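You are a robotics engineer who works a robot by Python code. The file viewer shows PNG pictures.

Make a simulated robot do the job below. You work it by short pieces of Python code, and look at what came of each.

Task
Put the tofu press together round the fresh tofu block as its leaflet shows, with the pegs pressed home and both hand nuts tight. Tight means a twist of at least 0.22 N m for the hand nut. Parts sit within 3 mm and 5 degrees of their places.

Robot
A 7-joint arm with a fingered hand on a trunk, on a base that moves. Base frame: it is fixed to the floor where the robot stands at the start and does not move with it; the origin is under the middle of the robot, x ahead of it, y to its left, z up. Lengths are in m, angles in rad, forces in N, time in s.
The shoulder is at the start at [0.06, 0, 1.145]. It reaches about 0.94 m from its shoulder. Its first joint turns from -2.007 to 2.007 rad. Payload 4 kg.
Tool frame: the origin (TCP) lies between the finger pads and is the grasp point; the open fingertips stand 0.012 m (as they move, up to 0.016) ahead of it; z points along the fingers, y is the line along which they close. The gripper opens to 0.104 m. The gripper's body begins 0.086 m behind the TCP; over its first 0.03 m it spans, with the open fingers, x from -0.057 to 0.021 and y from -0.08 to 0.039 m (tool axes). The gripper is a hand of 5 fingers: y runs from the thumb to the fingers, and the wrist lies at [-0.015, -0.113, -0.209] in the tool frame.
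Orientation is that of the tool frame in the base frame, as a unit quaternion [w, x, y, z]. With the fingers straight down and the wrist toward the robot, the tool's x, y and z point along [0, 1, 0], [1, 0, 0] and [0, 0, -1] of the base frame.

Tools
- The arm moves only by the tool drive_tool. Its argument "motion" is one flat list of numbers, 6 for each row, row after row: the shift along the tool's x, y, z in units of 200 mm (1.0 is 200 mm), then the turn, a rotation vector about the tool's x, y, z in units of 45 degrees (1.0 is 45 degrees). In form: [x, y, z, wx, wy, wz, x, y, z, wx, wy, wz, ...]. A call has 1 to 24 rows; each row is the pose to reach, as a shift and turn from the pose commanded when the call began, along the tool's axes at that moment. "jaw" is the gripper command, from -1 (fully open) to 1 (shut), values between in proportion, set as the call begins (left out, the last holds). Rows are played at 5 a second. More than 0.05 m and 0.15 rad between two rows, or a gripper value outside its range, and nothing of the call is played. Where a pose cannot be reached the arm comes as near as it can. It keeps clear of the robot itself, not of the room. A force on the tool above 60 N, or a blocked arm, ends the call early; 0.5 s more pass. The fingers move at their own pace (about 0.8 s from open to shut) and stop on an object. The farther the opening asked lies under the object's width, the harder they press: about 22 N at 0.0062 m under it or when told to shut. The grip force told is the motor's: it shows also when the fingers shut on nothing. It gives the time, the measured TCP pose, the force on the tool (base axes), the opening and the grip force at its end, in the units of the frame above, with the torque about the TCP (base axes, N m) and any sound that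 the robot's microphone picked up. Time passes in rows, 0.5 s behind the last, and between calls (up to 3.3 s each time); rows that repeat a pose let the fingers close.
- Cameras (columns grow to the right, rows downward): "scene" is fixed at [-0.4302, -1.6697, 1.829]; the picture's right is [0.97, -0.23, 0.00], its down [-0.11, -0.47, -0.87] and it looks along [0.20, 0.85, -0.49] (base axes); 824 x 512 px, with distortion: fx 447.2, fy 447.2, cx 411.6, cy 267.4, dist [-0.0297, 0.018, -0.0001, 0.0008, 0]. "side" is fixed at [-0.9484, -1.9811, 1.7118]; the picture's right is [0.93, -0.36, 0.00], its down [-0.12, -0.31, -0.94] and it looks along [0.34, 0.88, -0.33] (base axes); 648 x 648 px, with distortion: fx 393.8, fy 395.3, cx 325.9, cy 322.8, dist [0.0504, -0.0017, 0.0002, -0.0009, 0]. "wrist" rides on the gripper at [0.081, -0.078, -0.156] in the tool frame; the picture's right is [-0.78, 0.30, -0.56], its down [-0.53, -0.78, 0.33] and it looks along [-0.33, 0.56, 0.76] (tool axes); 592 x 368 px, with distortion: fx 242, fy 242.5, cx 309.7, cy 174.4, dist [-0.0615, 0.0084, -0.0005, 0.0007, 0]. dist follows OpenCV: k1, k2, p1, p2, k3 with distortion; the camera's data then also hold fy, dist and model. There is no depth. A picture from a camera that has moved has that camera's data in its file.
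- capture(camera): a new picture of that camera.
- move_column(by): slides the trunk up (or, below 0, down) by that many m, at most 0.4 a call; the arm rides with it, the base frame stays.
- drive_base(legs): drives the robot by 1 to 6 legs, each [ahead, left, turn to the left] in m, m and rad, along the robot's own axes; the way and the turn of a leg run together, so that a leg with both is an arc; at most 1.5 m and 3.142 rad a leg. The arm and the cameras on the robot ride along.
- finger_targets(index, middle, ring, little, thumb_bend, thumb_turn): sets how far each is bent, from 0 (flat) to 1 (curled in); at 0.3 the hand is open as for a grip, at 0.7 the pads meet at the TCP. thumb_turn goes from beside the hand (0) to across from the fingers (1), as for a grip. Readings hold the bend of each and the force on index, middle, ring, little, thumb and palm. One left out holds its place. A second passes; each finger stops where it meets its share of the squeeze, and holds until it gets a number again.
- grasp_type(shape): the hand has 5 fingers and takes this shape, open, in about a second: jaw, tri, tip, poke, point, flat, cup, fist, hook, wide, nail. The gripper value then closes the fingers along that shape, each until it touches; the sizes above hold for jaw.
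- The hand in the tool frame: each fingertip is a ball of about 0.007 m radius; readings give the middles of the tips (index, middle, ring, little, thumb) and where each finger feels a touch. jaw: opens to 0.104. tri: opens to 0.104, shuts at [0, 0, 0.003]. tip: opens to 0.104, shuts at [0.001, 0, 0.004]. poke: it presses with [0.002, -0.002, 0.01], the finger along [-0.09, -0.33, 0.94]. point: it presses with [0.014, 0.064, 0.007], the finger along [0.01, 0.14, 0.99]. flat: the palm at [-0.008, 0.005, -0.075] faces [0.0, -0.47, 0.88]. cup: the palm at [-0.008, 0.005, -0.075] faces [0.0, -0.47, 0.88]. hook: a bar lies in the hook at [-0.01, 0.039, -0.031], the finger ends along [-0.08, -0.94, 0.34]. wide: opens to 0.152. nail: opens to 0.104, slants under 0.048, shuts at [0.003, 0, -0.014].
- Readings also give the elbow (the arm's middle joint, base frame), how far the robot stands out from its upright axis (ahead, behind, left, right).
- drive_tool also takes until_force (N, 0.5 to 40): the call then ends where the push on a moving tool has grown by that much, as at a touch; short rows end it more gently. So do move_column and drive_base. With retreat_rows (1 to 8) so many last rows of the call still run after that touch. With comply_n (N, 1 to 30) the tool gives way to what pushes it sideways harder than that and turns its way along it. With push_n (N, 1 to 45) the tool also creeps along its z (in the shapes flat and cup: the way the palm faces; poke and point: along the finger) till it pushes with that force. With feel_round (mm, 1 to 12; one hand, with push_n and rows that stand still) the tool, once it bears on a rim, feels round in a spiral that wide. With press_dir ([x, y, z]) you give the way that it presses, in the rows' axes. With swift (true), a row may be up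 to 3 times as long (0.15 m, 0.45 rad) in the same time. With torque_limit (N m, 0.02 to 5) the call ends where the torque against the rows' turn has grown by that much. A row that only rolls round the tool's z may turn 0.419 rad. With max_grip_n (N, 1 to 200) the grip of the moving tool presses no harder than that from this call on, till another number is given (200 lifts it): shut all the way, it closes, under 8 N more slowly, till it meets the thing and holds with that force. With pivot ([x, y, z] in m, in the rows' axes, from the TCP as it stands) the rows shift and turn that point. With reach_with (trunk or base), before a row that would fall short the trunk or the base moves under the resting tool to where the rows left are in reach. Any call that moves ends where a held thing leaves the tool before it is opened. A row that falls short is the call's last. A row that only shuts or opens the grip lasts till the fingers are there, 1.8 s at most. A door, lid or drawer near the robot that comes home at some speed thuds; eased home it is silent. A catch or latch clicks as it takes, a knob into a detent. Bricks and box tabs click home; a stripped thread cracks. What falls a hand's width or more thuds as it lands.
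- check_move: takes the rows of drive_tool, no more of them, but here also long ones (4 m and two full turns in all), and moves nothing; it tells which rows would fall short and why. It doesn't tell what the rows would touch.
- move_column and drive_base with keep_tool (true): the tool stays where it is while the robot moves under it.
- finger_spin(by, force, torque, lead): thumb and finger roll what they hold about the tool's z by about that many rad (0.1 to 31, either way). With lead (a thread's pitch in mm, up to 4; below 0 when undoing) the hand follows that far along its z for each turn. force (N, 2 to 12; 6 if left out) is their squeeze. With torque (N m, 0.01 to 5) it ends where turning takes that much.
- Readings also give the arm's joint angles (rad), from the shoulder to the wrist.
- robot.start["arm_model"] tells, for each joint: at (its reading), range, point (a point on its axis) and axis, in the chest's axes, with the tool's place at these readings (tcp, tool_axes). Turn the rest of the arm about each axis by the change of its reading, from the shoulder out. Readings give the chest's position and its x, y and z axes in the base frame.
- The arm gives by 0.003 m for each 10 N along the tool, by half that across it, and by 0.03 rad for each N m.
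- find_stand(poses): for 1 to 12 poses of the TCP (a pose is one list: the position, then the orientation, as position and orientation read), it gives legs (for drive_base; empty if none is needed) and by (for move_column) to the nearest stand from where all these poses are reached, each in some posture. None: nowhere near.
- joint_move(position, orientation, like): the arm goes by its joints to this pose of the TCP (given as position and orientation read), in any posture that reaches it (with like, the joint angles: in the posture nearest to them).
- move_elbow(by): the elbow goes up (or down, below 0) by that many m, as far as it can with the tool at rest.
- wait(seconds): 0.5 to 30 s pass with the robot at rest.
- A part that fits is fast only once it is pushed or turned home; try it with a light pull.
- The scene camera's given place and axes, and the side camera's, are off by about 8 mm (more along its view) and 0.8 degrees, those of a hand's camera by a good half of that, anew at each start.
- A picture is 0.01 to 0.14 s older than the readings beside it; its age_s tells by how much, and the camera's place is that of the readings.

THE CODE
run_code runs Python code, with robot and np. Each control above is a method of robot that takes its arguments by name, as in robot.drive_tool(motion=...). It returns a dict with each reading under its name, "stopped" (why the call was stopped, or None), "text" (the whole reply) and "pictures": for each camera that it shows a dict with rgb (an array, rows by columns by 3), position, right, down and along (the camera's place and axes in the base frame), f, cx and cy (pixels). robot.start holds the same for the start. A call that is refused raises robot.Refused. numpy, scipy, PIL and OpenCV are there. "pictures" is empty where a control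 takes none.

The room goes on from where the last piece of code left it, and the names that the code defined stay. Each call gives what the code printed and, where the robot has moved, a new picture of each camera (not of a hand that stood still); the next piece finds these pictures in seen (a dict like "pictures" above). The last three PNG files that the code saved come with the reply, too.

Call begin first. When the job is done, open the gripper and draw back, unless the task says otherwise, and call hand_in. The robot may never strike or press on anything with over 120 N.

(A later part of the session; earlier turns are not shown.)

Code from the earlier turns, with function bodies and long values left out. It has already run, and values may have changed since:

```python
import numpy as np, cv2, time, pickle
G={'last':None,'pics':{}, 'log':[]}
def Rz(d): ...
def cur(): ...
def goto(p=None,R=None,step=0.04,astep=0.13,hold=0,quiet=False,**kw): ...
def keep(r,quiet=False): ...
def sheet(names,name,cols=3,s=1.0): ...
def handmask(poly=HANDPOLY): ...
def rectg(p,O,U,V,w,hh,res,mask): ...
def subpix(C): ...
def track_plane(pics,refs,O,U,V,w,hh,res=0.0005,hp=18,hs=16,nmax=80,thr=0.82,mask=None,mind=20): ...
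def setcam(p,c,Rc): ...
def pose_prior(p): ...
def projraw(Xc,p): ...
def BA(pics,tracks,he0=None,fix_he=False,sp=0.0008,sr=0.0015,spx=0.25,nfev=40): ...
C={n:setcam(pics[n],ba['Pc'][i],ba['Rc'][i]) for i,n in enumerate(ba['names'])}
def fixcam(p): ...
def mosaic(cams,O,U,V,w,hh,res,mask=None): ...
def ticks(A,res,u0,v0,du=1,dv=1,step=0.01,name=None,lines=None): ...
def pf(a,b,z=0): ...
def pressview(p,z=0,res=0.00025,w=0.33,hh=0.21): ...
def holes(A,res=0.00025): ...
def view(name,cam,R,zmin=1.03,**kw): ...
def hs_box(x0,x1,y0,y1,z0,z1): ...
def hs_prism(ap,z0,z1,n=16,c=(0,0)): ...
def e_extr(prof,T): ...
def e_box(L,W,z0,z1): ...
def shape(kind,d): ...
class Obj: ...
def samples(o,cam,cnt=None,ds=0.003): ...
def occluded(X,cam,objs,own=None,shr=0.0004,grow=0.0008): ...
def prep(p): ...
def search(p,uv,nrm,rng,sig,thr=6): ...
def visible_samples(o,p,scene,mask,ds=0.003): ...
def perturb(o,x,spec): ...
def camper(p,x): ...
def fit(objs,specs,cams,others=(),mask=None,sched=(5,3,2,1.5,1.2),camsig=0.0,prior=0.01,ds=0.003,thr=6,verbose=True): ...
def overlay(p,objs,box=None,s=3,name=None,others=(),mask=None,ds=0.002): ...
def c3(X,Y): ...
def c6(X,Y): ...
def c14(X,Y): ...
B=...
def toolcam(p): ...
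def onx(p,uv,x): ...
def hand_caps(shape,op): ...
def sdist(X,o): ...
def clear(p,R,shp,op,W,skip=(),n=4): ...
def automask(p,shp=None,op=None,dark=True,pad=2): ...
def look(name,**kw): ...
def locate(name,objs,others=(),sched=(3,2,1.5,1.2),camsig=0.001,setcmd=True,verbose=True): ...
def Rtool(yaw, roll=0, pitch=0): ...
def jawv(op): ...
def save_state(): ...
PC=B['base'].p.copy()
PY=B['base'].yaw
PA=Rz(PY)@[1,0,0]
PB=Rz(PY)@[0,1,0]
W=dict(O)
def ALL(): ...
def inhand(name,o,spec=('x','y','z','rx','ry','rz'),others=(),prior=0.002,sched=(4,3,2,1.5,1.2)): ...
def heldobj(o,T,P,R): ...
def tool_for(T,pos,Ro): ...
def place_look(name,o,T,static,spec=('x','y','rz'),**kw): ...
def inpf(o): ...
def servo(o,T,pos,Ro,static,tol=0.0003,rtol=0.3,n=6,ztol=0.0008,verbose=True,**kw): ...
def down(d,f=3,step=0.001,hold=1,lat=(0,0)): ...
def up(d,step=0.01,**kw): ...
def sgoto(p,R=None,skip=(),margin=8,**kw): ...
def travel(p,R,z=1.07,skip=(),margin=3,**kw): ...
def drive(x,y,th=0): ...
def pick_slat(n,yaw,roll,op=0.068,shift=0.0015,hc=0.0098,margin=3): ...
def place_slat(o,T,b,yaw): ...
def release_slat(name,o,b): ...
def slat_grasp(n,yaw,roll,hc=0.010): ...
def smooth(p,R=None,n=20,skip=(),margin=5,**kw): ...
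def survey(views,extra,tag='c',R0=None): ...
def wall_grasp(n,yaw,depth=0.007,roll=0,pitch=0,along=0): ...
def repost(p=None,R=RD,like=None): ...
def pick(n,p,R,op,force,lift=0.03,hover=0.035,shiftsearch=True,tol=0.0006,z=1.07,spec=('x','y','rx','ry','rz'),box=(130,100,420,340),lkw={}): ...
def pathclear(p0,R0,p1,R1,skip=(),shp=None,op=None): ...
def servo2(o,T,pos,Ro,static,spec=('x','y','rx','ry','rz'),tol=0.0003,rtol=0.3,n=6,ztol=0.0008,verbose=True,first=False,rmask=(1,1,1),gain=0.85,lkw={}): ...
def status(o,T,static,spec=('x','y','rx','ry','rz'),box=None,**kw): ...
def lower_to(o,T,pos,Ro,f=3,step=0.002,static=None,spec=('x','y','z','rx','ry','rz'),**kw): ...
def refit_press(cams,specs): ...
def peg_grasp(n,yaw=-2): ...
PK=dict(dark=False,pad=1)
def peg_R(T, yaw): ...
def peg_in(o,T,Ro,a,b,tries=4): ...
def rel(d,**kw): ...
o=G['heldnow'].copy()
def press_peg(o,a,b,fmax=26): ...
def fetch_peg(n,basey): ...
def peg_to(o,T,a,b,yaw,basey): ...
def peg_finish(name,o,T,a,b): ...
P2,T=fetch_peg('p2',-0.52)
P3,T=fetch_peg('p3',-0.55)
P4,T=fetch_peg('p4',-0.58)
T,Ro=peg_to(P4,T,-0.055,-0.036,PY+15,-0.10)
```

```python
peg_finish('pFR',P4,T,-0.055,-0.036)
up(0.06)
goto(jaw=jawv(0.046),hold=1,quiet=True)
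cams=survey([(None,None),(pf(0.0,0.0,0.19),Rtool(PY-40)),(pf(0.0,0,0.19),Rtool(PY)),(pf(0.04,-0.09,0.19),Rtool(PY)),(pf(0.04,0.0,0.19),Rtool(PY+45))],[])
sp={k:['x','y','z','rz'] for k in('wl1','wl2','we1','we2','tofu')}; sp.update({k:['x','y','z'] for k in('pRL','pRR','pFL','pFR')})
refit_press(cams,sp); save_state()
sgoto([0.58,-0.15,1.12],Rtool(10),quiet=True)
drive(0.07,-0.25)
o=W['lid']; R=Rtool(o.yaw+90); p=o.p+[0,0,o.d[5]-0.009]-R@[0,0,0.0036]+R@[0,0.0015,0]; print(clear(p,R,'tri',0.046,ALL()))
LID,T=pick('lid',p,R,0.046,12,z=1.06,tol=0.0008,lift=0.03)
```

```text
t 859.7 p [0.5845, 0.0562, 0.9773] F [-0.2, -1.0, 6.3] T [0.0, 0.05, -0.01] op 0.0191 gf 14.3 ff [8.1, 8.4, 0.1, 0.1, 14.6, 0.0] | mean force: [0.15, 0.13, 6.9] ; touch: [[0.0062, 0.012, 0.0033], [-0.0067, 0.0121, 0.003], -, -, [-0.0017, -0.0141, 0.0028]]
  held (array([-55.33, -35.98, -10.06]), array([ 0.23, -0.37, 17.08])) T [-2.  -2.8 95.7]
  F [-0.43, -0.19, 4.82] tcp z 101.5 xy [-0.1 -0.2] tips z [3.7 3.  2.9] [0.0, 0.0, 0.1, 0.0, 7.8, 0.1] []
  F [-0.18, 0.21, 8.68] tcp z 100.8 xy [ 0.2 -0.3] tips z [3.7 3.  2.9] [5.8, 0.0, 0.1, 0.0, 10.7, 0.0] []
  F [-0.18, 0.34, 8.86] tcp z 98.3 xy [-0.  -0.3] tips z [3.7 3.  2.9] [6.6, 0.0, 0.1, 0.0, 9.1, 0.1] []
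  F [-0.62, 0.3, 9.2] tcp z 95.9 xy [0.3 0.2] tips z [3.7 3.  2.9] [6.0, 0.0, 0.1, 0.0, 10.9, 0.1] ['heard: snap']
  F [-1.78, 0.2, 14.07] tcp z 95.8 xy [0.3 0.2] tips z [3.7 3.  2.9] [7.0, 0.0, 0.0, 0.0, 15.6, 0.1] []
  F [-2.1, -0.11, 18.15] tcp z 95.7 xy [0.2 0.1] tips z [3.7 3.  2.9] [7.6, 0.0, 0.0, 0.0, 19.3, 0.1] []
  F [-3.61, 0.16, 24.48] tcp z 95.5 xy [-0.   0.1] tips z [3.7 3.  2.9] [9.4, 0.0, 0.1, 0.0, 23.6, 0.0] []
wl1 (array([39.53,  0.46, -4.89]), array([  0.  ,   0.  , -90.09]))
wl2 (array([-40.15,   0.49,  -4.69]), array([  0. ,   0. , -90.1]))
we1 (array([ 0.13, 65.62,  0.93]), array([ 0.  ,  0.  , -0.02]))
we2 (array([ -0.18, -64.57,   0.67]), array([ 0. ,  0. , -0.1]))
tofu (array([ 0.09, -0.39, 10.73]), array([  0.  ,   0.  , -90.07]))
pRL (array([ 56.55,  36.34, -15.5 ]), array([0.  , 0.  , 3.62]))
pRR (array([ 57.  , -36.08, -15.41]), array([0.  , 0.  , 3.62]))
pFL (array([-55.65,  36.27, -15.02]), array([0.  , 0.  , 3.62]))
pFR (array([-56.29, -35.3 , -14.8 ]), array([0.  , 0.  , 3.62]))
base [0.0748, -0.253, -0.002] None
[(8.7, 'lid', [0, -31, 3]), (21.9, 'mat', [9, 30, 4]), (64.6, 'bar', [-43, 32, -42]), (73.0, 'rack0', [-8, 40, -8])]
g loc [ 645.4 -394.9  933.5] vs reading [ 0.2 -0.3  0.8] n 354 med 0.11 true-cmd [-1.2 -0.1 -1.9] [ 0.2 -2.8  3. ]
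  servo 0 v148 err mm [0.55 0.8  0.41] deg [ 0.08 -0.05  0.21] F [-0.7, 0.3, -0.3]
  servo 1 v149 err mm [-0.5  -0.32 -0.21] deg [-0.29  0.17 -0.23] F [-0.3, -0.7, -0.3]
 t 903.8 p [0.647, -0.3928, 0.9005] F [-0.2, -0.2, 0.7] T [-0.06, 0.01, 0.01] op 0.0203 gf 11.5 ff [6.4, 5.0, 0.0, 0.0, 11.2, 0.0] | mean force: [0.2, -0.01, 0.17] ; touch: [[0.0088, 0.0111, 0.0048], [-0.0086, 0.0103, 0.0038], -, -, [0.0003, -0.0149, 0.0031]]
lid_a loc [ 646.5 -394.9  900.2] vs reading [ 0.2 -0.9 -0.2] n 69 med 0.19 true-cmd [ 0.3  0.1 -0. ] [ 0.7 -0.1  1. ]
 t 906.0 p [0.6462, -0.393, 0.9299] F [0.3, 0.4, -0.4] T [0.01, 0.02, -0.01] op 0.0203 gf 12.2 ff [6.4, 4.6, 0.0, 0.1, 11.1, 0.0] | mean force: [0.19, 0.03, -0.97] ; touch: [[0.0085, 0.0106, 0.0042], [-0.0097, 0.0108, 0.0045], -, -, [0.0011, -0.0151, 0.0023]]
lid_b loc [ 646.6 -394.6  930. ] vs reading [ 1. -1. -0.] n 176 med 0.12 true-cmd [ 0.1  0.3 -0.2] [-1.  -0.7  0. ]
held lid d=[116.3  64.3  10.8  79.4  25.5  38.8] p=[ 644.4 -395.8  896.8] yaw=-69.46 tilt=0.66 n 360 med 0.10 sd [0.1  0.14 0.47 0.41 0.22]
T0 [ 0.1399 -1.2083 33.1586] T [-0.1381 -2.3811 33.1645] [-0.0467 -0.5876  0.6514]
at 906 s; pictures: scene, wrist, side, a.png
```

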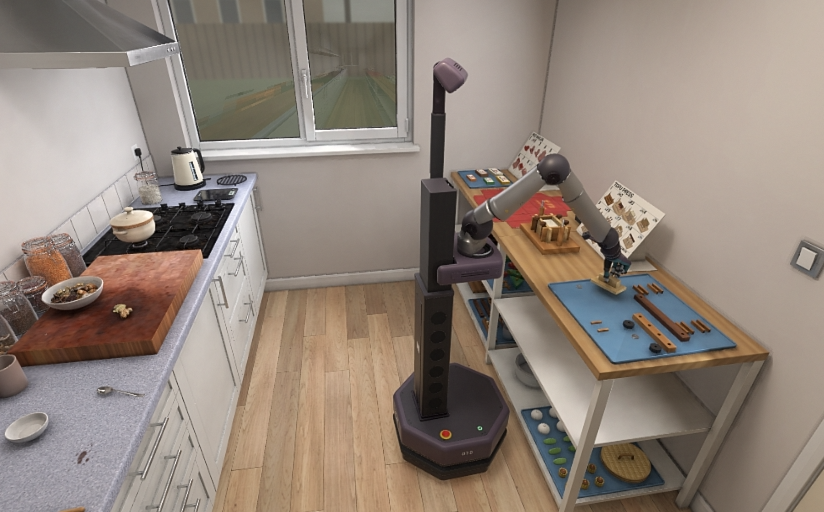

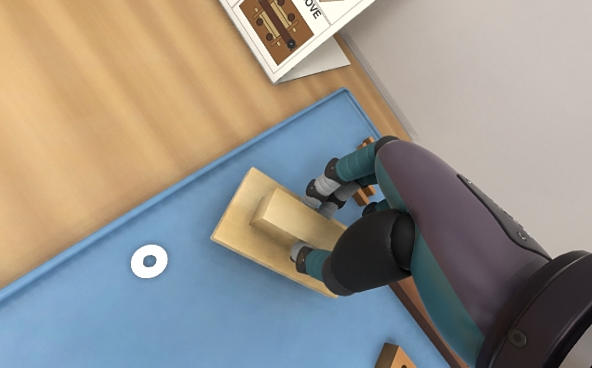

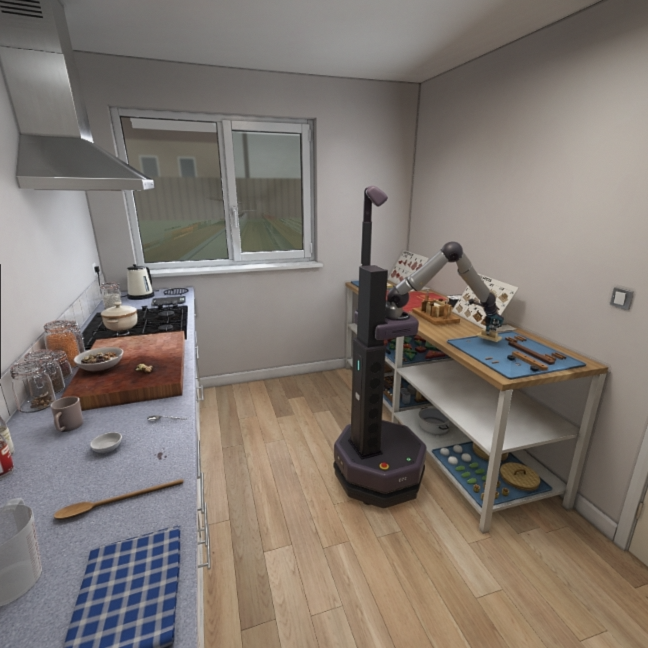

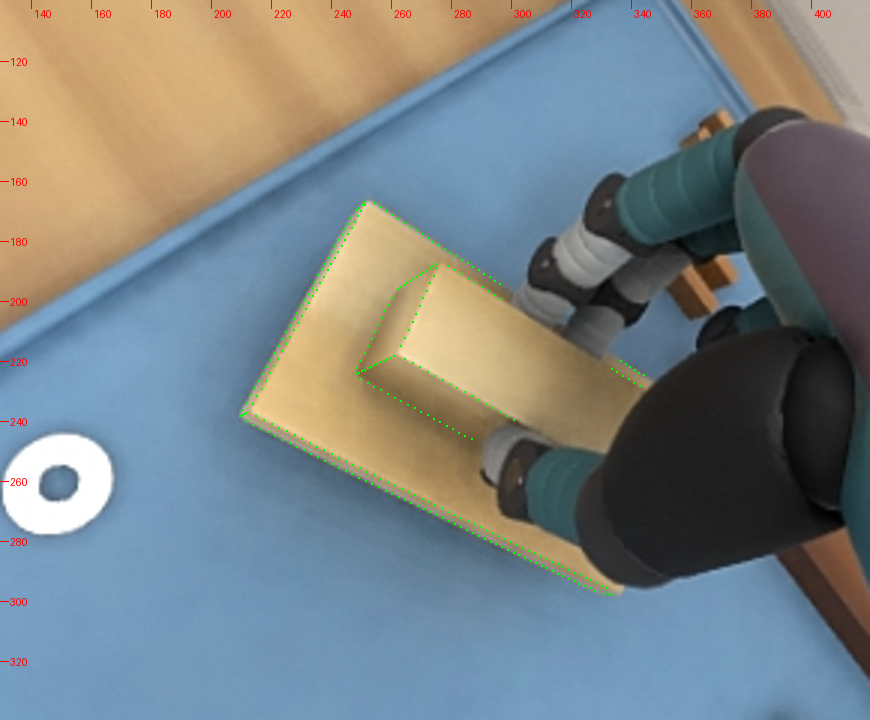

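```python
G['held']=(LID,T)
p0,R0=cur(); smooth([p0[0]-0.02,p0[1],1.08],n=12,margin=3)
LR=Rz(PY-90.07); a_,b_=-0.0003,0.0005
tp,tR=tool_for(T,pf(a_,b_,0.155),LR); smooth(tp,tR,n=24)
tp,tR=tool_for(T,pf(a_,b_,0.096),LR); smooth(tp,tR,n=8); goto(hold=2,quiet=True)
T=status(LID,T,B)
ok,T=servo2(LID,T,pf(a_,b_,0.08),LR,B,first=True,tol=0.001,rtol=0.5,n=1,ztol=0.0015)
ok,T=servo2(LID,T,pf(a_,b_,0.0735),LR,B,first=True,tol=0.0004,rtol=0.35,n=6,ztol=0.001)
q=C[G['vn']]; overlay(q,[G['heldnow']]+list(B.values()),(140,100,420,350),3,'a.png',mask=q['mask'],ds=0.003)
if ok:
    r=down(0.010,f=3); T_=status(LID,T,B,spec=('x','y','z','rx','ry','rz'))
    if not r['stopped']:
        r=down(0.014,f=2.5); T_=status(LID,T,B,spec=('x','y','z','rx','ry','rz'))
```

```text
held (array([-0.05, -0.4 , 96.81]), array([ -0.38,   0.85, -89.31])) T [ 0.  -2.5 33.2]
  servo 0 v151 err mm [-0.41 -0.74  0.32] deg [-0.45 -0.2  -0.2 ] F [0.0, 0.0, -0.6] T [-0.1 -2.4 33.2]
  servo 0 v152 err mm [-0.27  0.48 -0.69] deg [0.25 0.36 0.21] F [0.0, -0.4, -1.8] T [-0.2 -2.5 33.2]
  servo 1 v153 err mm [ 0.89 -0.37  0.01] deg [ 0.06 -0.17  0.19] F [0.1, -0.1, -1.3] T [-0.1 -2.4 33.2]
  servo 2 v154 err mm [ 0.06  0.9  -0.3 ] deg [ 0.13  0.02 -0.31] F [0.5, 0.9, -0.6] T [-0.1 -2.5 33.2]
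  servo 3 v155 err mm [-0.44  0.17  0.36] deg [0.13 0.15 0.18] F [-0.6, -0.2, -1.0] T [-0.1 -2.5 33.2]
  servo 4 v156 err mm [-0.45  0.23  0.41] deg [0.2  0.18 0.19] F [-0.6, -0.3, -1.1] T [-0.  -2.5 33.2]
  servo 5 v157 err mm [ 0.25 -0.38 -0.37] deg [-0.46 -0.13 -0.34] F [-0.1, 0.8, -0.4] T [ 0.  -2.5 33.2]
  servo 6 v158 err mm [-0.09 -0.45 -0.18] deg [-0.54 -0.16  2.11] F [0.0, -1.2, -1.2] T [-0.7 -2.5 33.2]
at 925 s; pictures: scene, wrist, side, a.png
```

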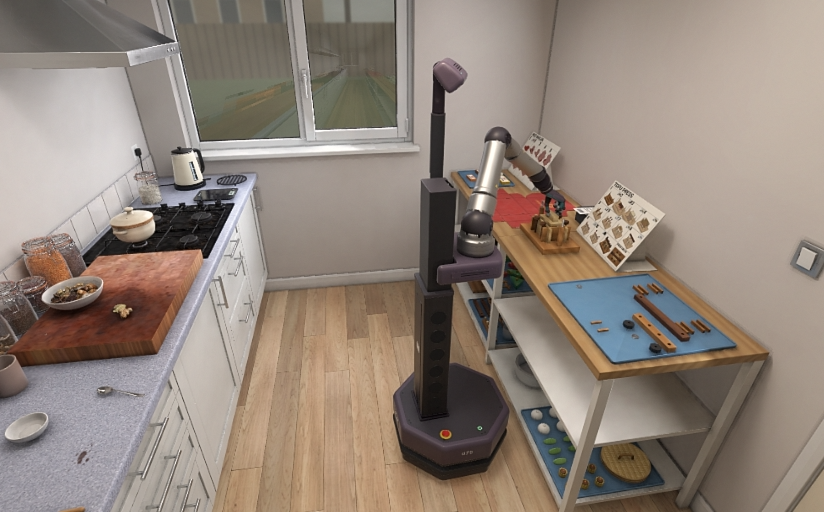

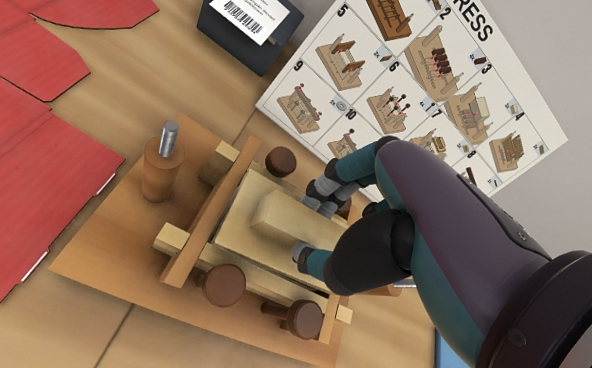

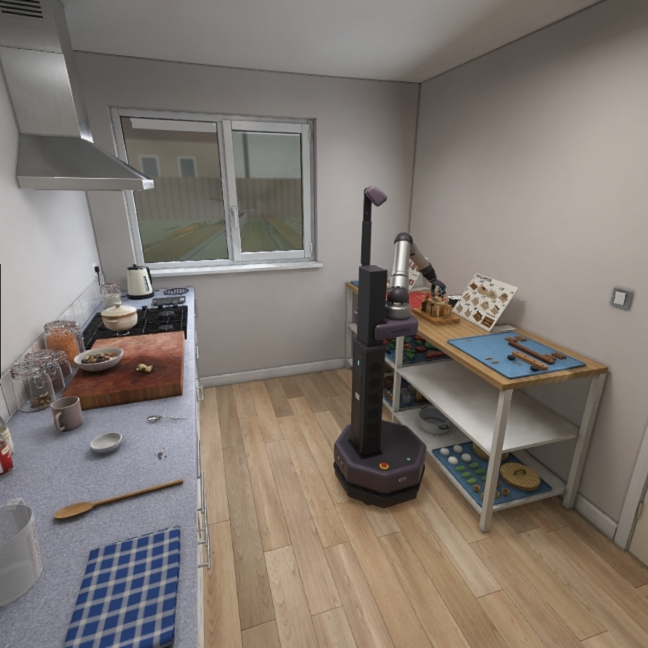

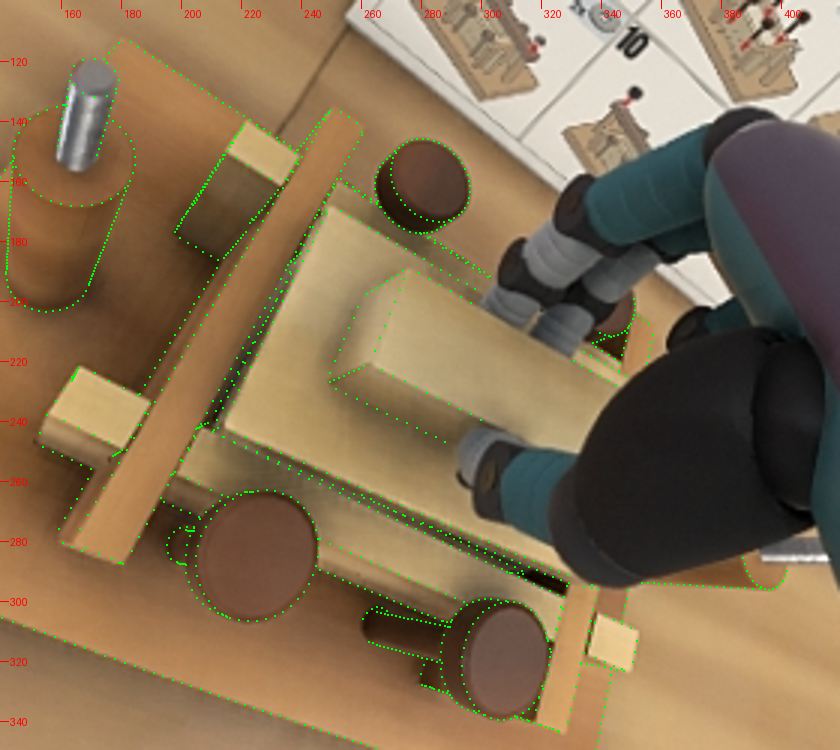

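```python
ok,T=servo2(LID,T,pf(a_,b_,0.0735),LR,B,first=True,tol=0.00045,rtol=0.4,n=7,ztol=0.001,gain=0.75)
if ok:
    r=down(0.010,f=3); T_=status(LID,T,B,spec=('x','y','z','rx','ry','rz'))
    if not r['stopped']:
        r=down(0.014,f=2.5); T_=status(LID,T,B,spec=('x','y','z','rx','ry','rz'))
```

```text
servo 0 v159 err mm [ 0.13 -0.08  0.52] deg [ 0.67  0.19 -0.07] F [-0.5, 0.0, -0.7] T [-0.1 -2.5 33.2]
  servo 1 v160 err mm [ 0.16  0.4  -0.01] deg [ 0.47 -0.2  -0.13] F [1.1, -0.6, -1.1] T [-0.2 -2.5 33.2]
  servo 2 v161 err mm [-0.07  0.25 -0.32] deg [-0.12 -0.05 -0.12] F [0.1, -0.2, -0.4] T [-0.2 -2.5 33.2]
 t 929.4 p [0.6435, 0.0882, 0.9908] F [0.5, -2.6, 0.8] T [0.01, 0.01, 0.04] op 0.0195 gf 11.8 ff [7.0, 5.0, 0.1, 0.1, 11.1, 0.0] | touch: [[0.0088, 0.0107, 0.004], [-0.0082, 0.0103, 0.0036], -, -, [0.001, -0.0148, 0.004]] ; stopped in row 11: the force on the tool changed by as much as was asked; the commanded pose now lies on the row's line, as far along as the tool got
  held (array([-1.03,  1.25, 66.  ]), array([ -1.12,   0.08, -90.52])) T [ 1.1 -3.4 32.9]
at 929 s; pictures: scene, wrist, side
```

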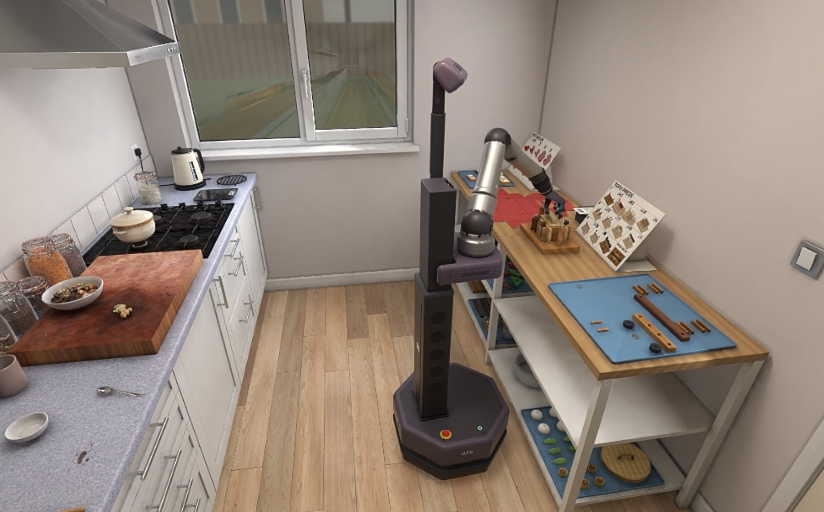

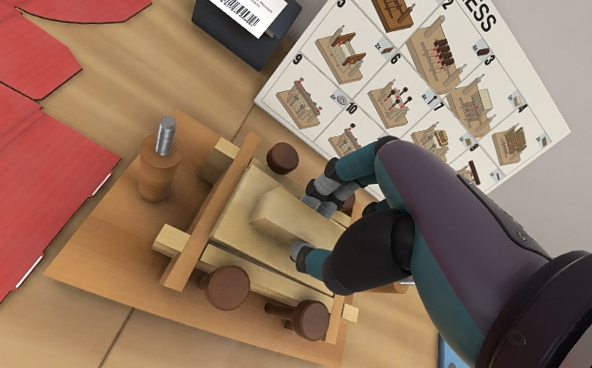

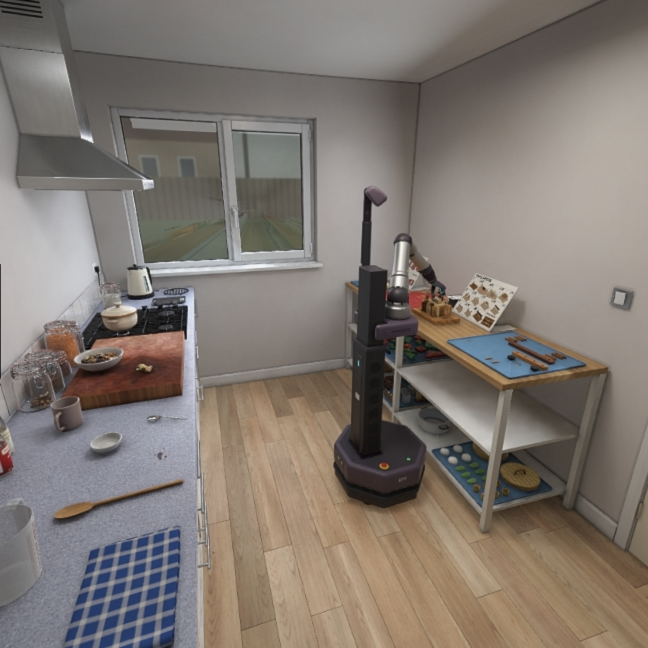

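```python
rel(-PB*0.001+PA*0.0004,hold=2)
r=down(0.016,f=3.5); T_=status(LID,T_,B,spec=('x','y','z','rx','ry','rz'))
keep(robot.wait(seconds=1))
```

```text
t 930.2 p [0.6439, 0.0877, 0.9907] F [-0.8, -0.2, -0.2] T [0.03, 0.01, 0.01] op 0.0195 gf 11.3 ff [6.7, 5.1, 0.0, 0.0, 12.1, 0.0] | mean force: [0.11, -0.2, -0.13] ; touch: [[0.0093, 0.0111, 0.0042], [-0.008, 0.0121, 0.004], -, -, [0.0012, -0.0147, 0.0026]]
 t 933.5 p [0.645, 0.088, 0.9805] F [-0.2, -0.2, 0.8] T [-0.01, 0.04, 0.01] op 0.0207 gf 12.1 ff [6.3, 5.8, 0.1, 0.0, 12.4, 0.0] | touch: [[0.009, 0.011, 0.0042], [-0.0081, 0.0108, 0.0032], -, -, [0.0008, -0.0145, 0.0029]] ; stopped in row 14: the force on the tool changed by as much as was asked; the commanded pose now lies on the row's line, as far along as the tool got
  held (array([ 0.87,  1.05, 54.47]), array([ -0.19,   0.87, -90.4 ])) T [ 1.6 -2.1 33.9]
 t 934.5 p [0.6437, 0.0881, 0.9812] F [-0.6, 0.7, 0.6] T [-0.03, -0.03, 0.06] op 0.0207 gf 11.9 ff [6.3, 5.8, 0.0, 0.0, 12.2, 0.0] | mean force: [-0.47, 1.18, 0.63] ; touch: [[0.0095, 0.0106, 0.004], [-0.0082, 0.0109, 0.003], -, -, [0.0009, -0.0149, 0.0042]]
at 934 s; pictures: scene, wrist, side
```

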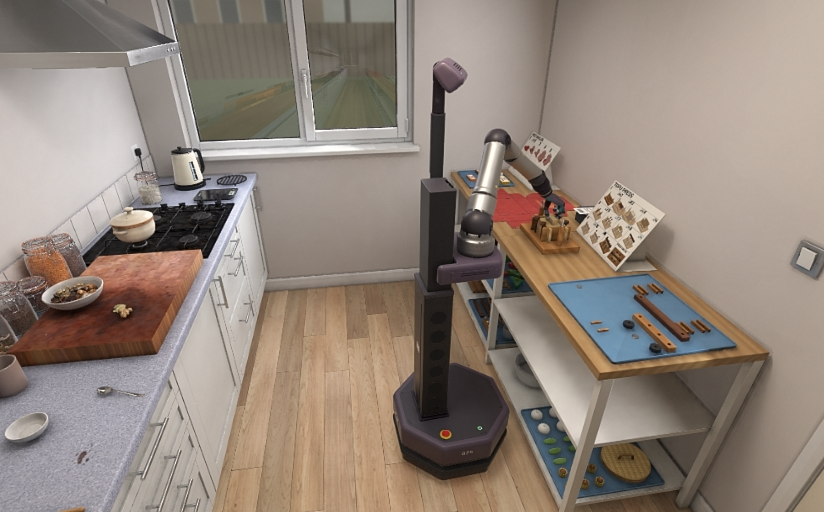

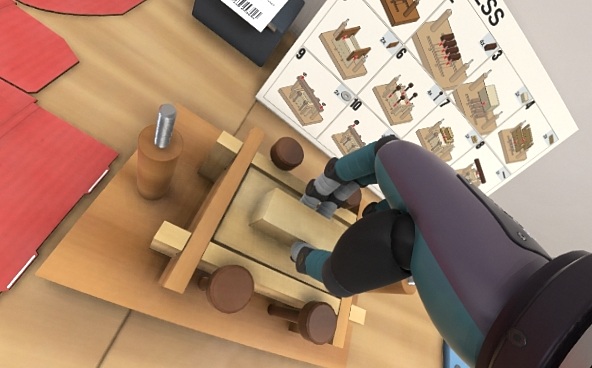

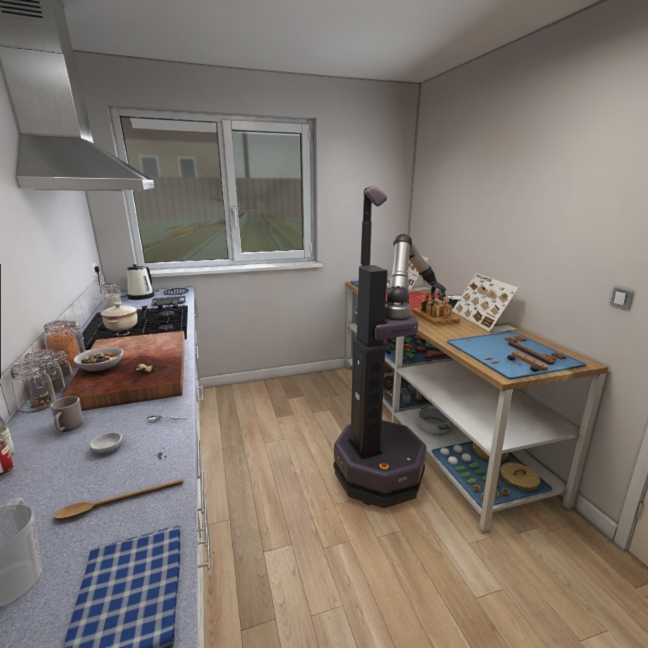

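```python
goto(jaw=jawv(0.04),hold=5,quiet=True); G['held']=None
up(0.035,hold=1)
o=Obj('lid',LID.d,pf(0,0.0005,0.054),PY-90); W['lid']=o
cams=survey([(None,None),(pf(0.0,0.0,0.19),Rtool(PY-40)),(pf(0.0,0,0.19),Rtool(PY)),(pf(0.04,-0.09,0.19),Rtool(PY)),(pf(0.04,0.0,0.19),Rtool(PY+45)),(pf(-0.05,0.06,0.17),Rtool(PY+20,0,-15))],[o])
B['lid']=o
sp={k:['x','y','z','rz'] for k in('wl1','wl2','we1','we2')}; sp.update({k:['x','y','z'] for k in('pRL','pRR','pFL','pFR')}); sp['lid']=['x','y','z','rx','ry','rz']; sp['postL']=['x','y',1,2,3]; sp['postR']=['x','y',1,2,3]
refit_press(cams,sp); print(B['postL'],B['postR']); save_state()
q=cams['c5']; overlay(q,list(B.values()),(120,80,420,350),4,'a.png',mask=q['mask'],ds=0.003)
```

```text
wl1 (array([39.97,  0.5 , -5.26]), array([  0.  ,   0.  , -90.15]))
wl2 (array([-40.14,   0.64,  -5.01]), array([  0.  ,   0.  , -90.12]))
we1 (array([-0.1 , 65.45,  0.6 ]), array([ 0.,  0., -0.]))
we2 (array([ -0.32, -65.65,   0.63]), array([ 0. ,  0. , -0.1]))
pRL (array([ 56.57,  36.29, -15.56]), array([0.  , 0.  , 3.62]))
pRR (array([ 57.07, -36.14, -15.75]), array([0.  , 0.  , 3.62]))
pFL (array([-55.71,  36.26, -15.3 ]), array([0.  , 0.  , 3.62]))
pFR (array([-56.33, -35.42, -15.35]), array([0.  , 0.  , 3.62]))
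lid (array([ 0.38, -0.69, 54.64]), array([  0.08,   0.18, -90.56]))
postL (array([ -0.1 , 114.92,  -0.04]), array([0.  , 0.  , 3.62]))
postR (array([   0.05, -114.84,   -0.04]), array([0.  , 0.  , 3.62]))
post d=[ 23.7  94.4   7.9 128.8] p=[648.7 202.2 891.4] yaw=0.00 tilt=0.00 post d=[ 23.7  94.4   7.5 128.9] p=[634.3 -27.1 891.4] yaw=0.00 tilt=0.00
at 947 s; pictures: scene, wrist, side, a.png
```

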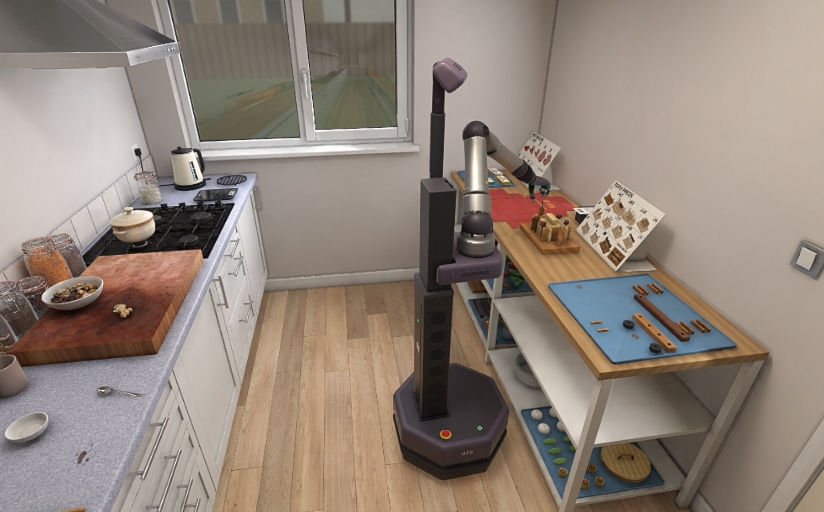

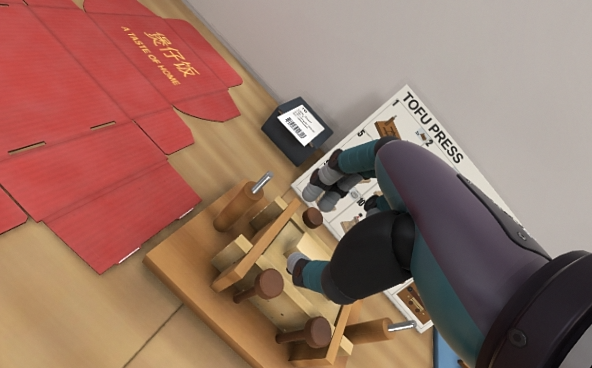

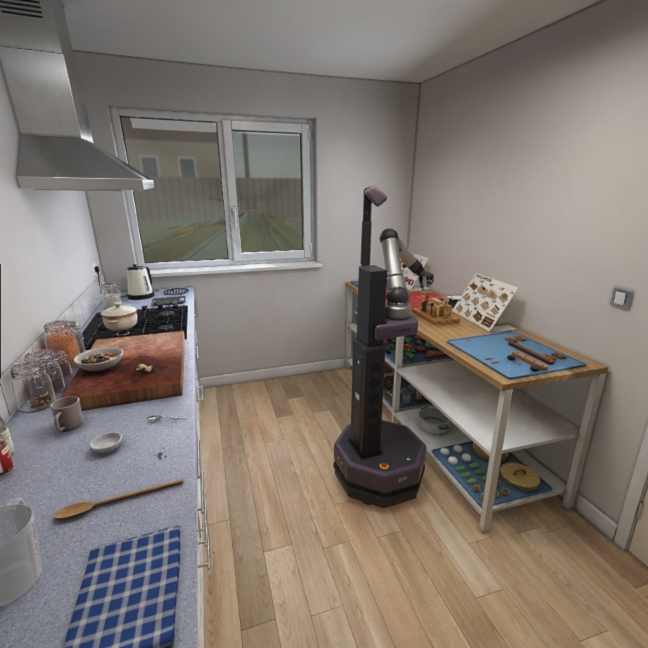

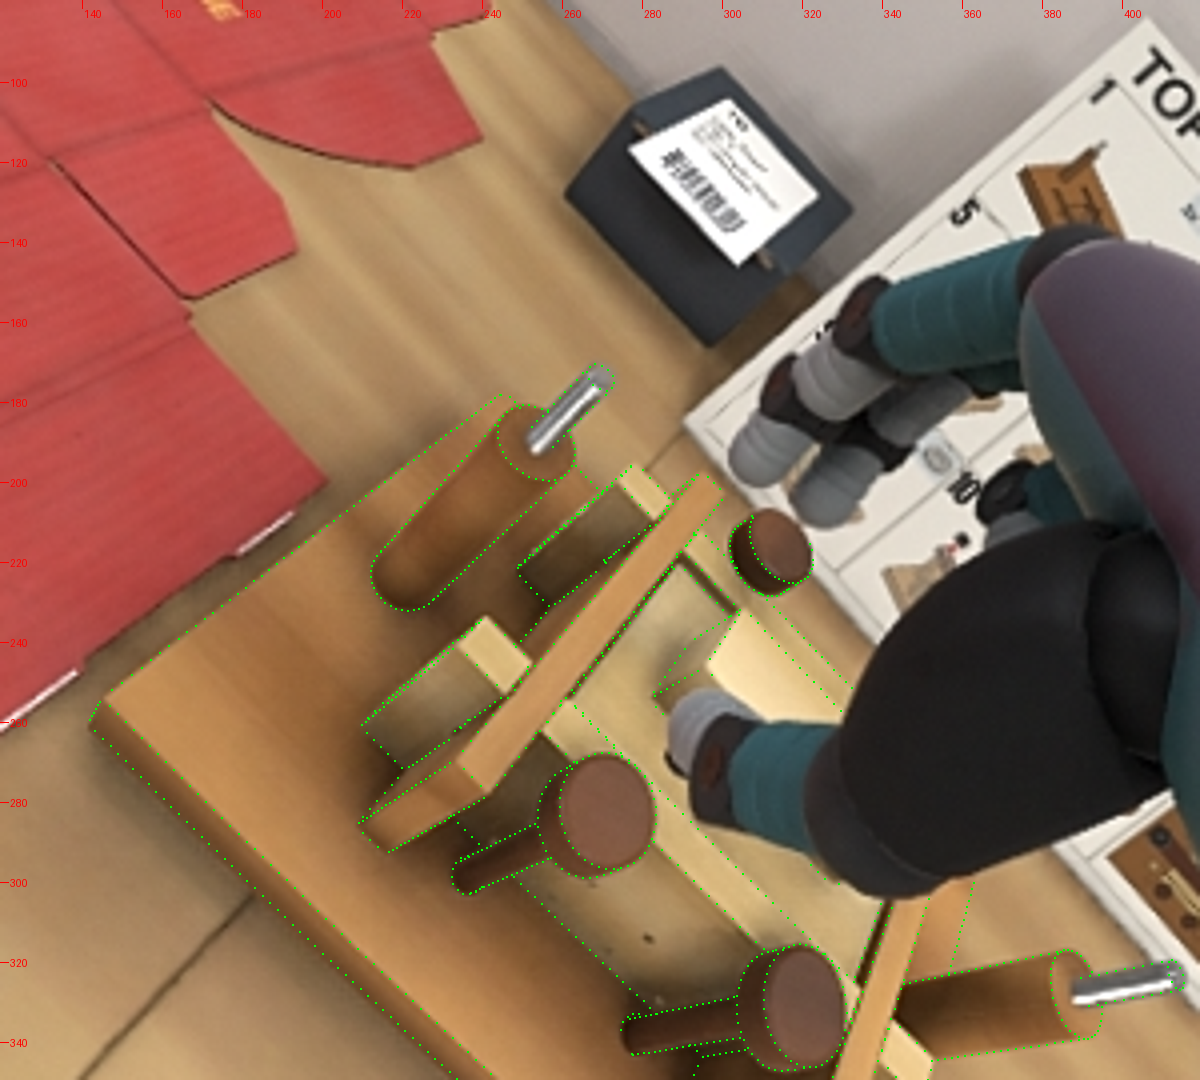

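```python
sgoto([0.58,-0.15,1.12],Rtool(-2),quiet=True)
drive(0.06,-0.45)
o=W['bar']; o.d=np.array([0.2695,0.0297,0.0177,0.1148,0.0092]); o.p[2]=0.8665
R=Rtool(o.yaw+90); p=o.p+[0,0,0.0103]-R@[0,0,0.0036]+R@[0,0.0018,0]; print(clear(p,R,'tri',0.048,ALL()))
BAR,T=pick('bar',p,R,0.048,18,z=1.04,tol=0.0006,lift=0.03,box=(100,80,420,350))
```

```text
base [0.0592, -0.4506, 0.008] None
[(1.9, 'mat', [9, 31, 4]), (7.4, 'bar', [0, -32, 3]), (21.9, 'stand', [0, -39, -8]), (27.8, 'rack2', [-27, 23, -33])]
g loc [ 733.3 -593.7  913.4] vs reading [0.2 0.3 0.6] n 310 med 0.11 true-cmd [ 0.2  0.  -2. ] [-2.  -0.7 -2.5]
  servo 0 v164 err mm [-0.04  0.8  -0.56] deg [-0.06  0.09  0.39] F [-0.5, 0.5, -0.4]
  servo 2 v166 err mm [-0.17  0.5   0.38] deg [-0.14  0.13 -0.19] F [-0.6, 0.5, -0.4]
 t 962.8 p [0.7328, -0.5921, 0.8814] F [0.2, -0.1, -1.0] T [-0.01, -0.03, 0.02] op 0.0242 gf 18.4 ff [8.9, 7.2, 0.0, 0.0, 16.0, 0.1] | mean force: [0.17, -0.08, 0.23] ; touch: [[0.0091, 0.0134, 0.0042], [-0.0077, 0.0141, 0.003], -, -, [-0.0003, -0.0162, 0.0034]]
bar_a loc [ 732.9 -593.8  881. ] vs reading [ 0.2 -0.6  0.3] n 100 med 0.05 true-cmd [ 0.1 -0.5  0.2] [-0.3 -0.3  0.1]
 t 965.0 p [0.7325, -0.5924, 0.9115] F [-0.3, -0.4, -1.1] T [0.01, -0.01, -0.02] op 0.0242 gf 17.9 ff [8.9, 7.1, 0.0, 0.0, 16.1, 0.0] | mean force: [-0.12, 0.38, -0.99] ; touch: [[0.0096, 0.0144, 0.004], [-0.0084, 0.0139, 0.0032], -, -, [-0.0001, -0.0161, 0.0029]]
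bar_b loc [ 732.9 -594.2  911.2] vs reading [-0.1 -0.5  0.2] n 132 med 0.06 true-cmd [-0.  -0.4  0.2] [-0.8  1.   0.1]
held bar d=[269.5  29.7  17.7 114.8   9.2] p=[ 731.3 -594.9  896.7] yaw=-91.45 tilt=0.67 n 330 med 0.06 sd [0.1  0.16 0.46 0.59 0.17]
T0 [ 0.0633 -1.6845 14.4599] T [-0.6771 -1.5618 14.4623] [-0.2303 -0.6021 -0.5796]
at 965 s; pictures: scene, wrist, side, a.png
```

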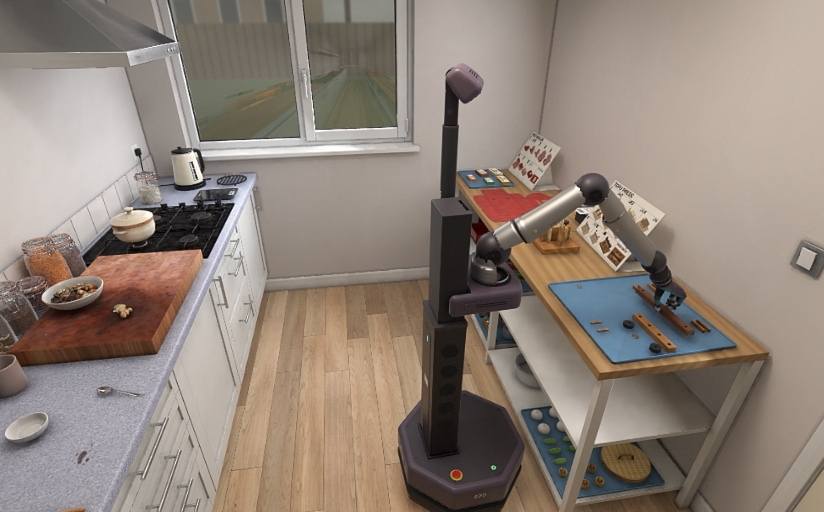

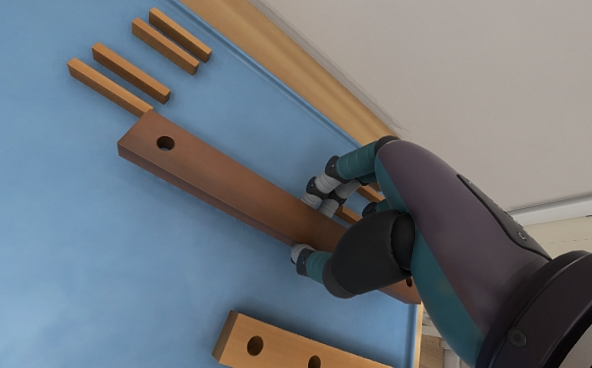

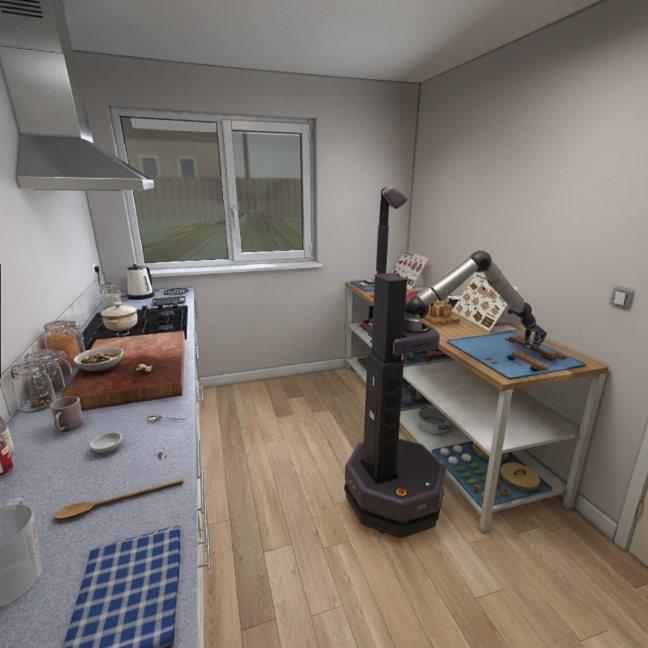

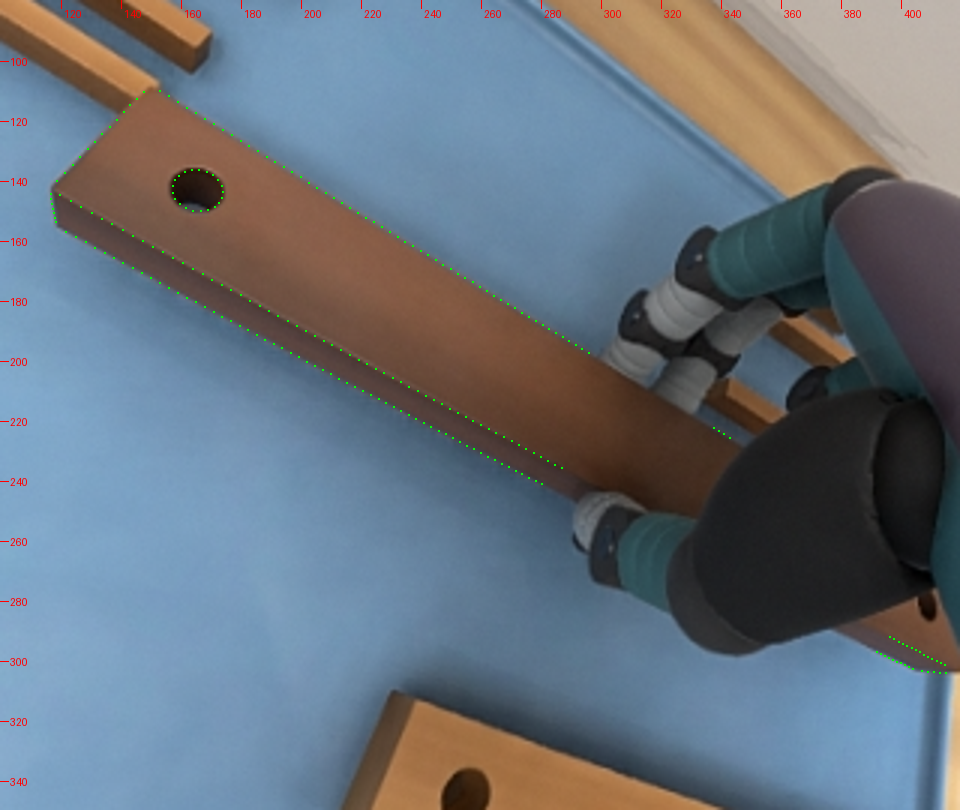

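```python
_am=automask
def automask(p,shp=None,op=None,dark=True,pad=2,unmask=None):
    m=_am(p,shp,op,dark,pad)
    if unmask is not None: cv2.fillPoly(m,[np.array(unmask,np.int32)],255)
    return m
BK=dict(unmask=[[392,286],[404,279],[410,279],[413,289],[417,301],[405,306]])
BAR.d[4]=0.0096
G['held']=(BAR,T)
p0,R0=cur(); smooth([p0[0]-0.02,p0[1],1.02],n=10,margin=3); smooth([0.62,-0.48,1.085],n=14)
drive(0.07,-0.05)
BR_=Rz(PY-90)
tp,tR=tool_for(T,pf(0,0,0.165),BR_); smooth(tp,tR,n=16)
tp,tR=tool_for(T,pf(0,0,0.145),BR_); smooth(tp,tR,n=5); goto(hold=2,quiet=True)
T=status(BAR,T,B,**BK)
ok,T=servo2(BAR,T,pf(0,0,0.136),BR_,B,first=True,tol=0.001,rtol=0.5,n=2,ztol=0.0015,lkw=BK)
ok,T=servo2(BAR,T,pf(0,0,0.132),BR_,B,first=True,tol=0.0004,rtol=0.22,n=8,ztol=0.001,gain=0.75,lkw=BK)
q=C[G['vn']]; overlay(q,[G['heldnow']]+list(B.values()),(100,90,430,368),4,'a.png',mask=q['mask'],ds=0.003)
```

```text
base [0.0749, -0.0586, -0.008] None
  held (array([  0.37,  -0.25, 143.79]), array([ -0.55,   0.94, -89.68])) T [-0.2 -1.8 14.5]
  servo 0 v168 err mm [ 0.2  -0.19  0.07] deg [ 0.38  0.1  -2.07] F [-0.5, 0.1, -1.3] T [ 0.3 -2.1 14.5]
  servo 1 v169 err mm [ 0.26  0.16 -0.11] deg [-0.28 -0.18 -0.25] F [-0.5, -0.2, -1.4] T [ 0.3 -2.1 14.5]
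  servo 0 v170 err mm [-1.19 -1.18  0.84] deg [ 0.45 -0.32  1.81] F [0.8, 0.1, -0.5] T [-0.1 -2.1 14.5]
  servo 1 v171 err mm [ 0.55  0.49 -0.03] deg [ 0.18 -0.16  0.51] F [-0.1, -0.2, -0.9] T [-0.3 -2.1 14.5]
  servo 2 v172 err mm [-1.16 -0.49 -0.28] deg [-0.05  0.45  0.35] F [0.6, -1.3, 0.0] T [-0.2 -2.1 14.5]
  servo 3 v173 err mm [ 0.16 -0.6  -0.09] deg [-0.53 -0.25 -1.19] F [0.3, -0.1, -2.0] T [-0.5 -2.  14.5]
  servo 4 v174 err mm [-0.27  0.91 -0.13] deg [-0.46 -0.2  -0.36] F [0.7, 0.5, -0.9] T [-0.4 -2.  14.5]
  servo 5 v175 err mm [ 0.08  0.37 -0.4 ] deg [-0.03  0.26 -0.38] F [1.4, 0.5, -0.8] T [-0.4 -2.  14.5]
  servo 6 v176 err mm [-0.05 -0.6  -0.38] deg [-0.09 -0.15  0.28] F [0.4, -0.9, -1.0] T [-0.5 -2.  14.5]
  servo 7 v177 err mm [ 0.84 -1.    0.35] deg [-0.16  0.01  1.61] F [-1.6, -1.3, -0.9] T [-0.9 -1.9 14.5]
  servo 8 v178 err mm [-0.69 -0.21  0.1 ] deg [-0.17  0.1   0.47] F [-0.2, 0.1, -0.9] T [-0.9 -1.9 14.5]
at 989 s; pictures: scene, wrist, side, a.png
```

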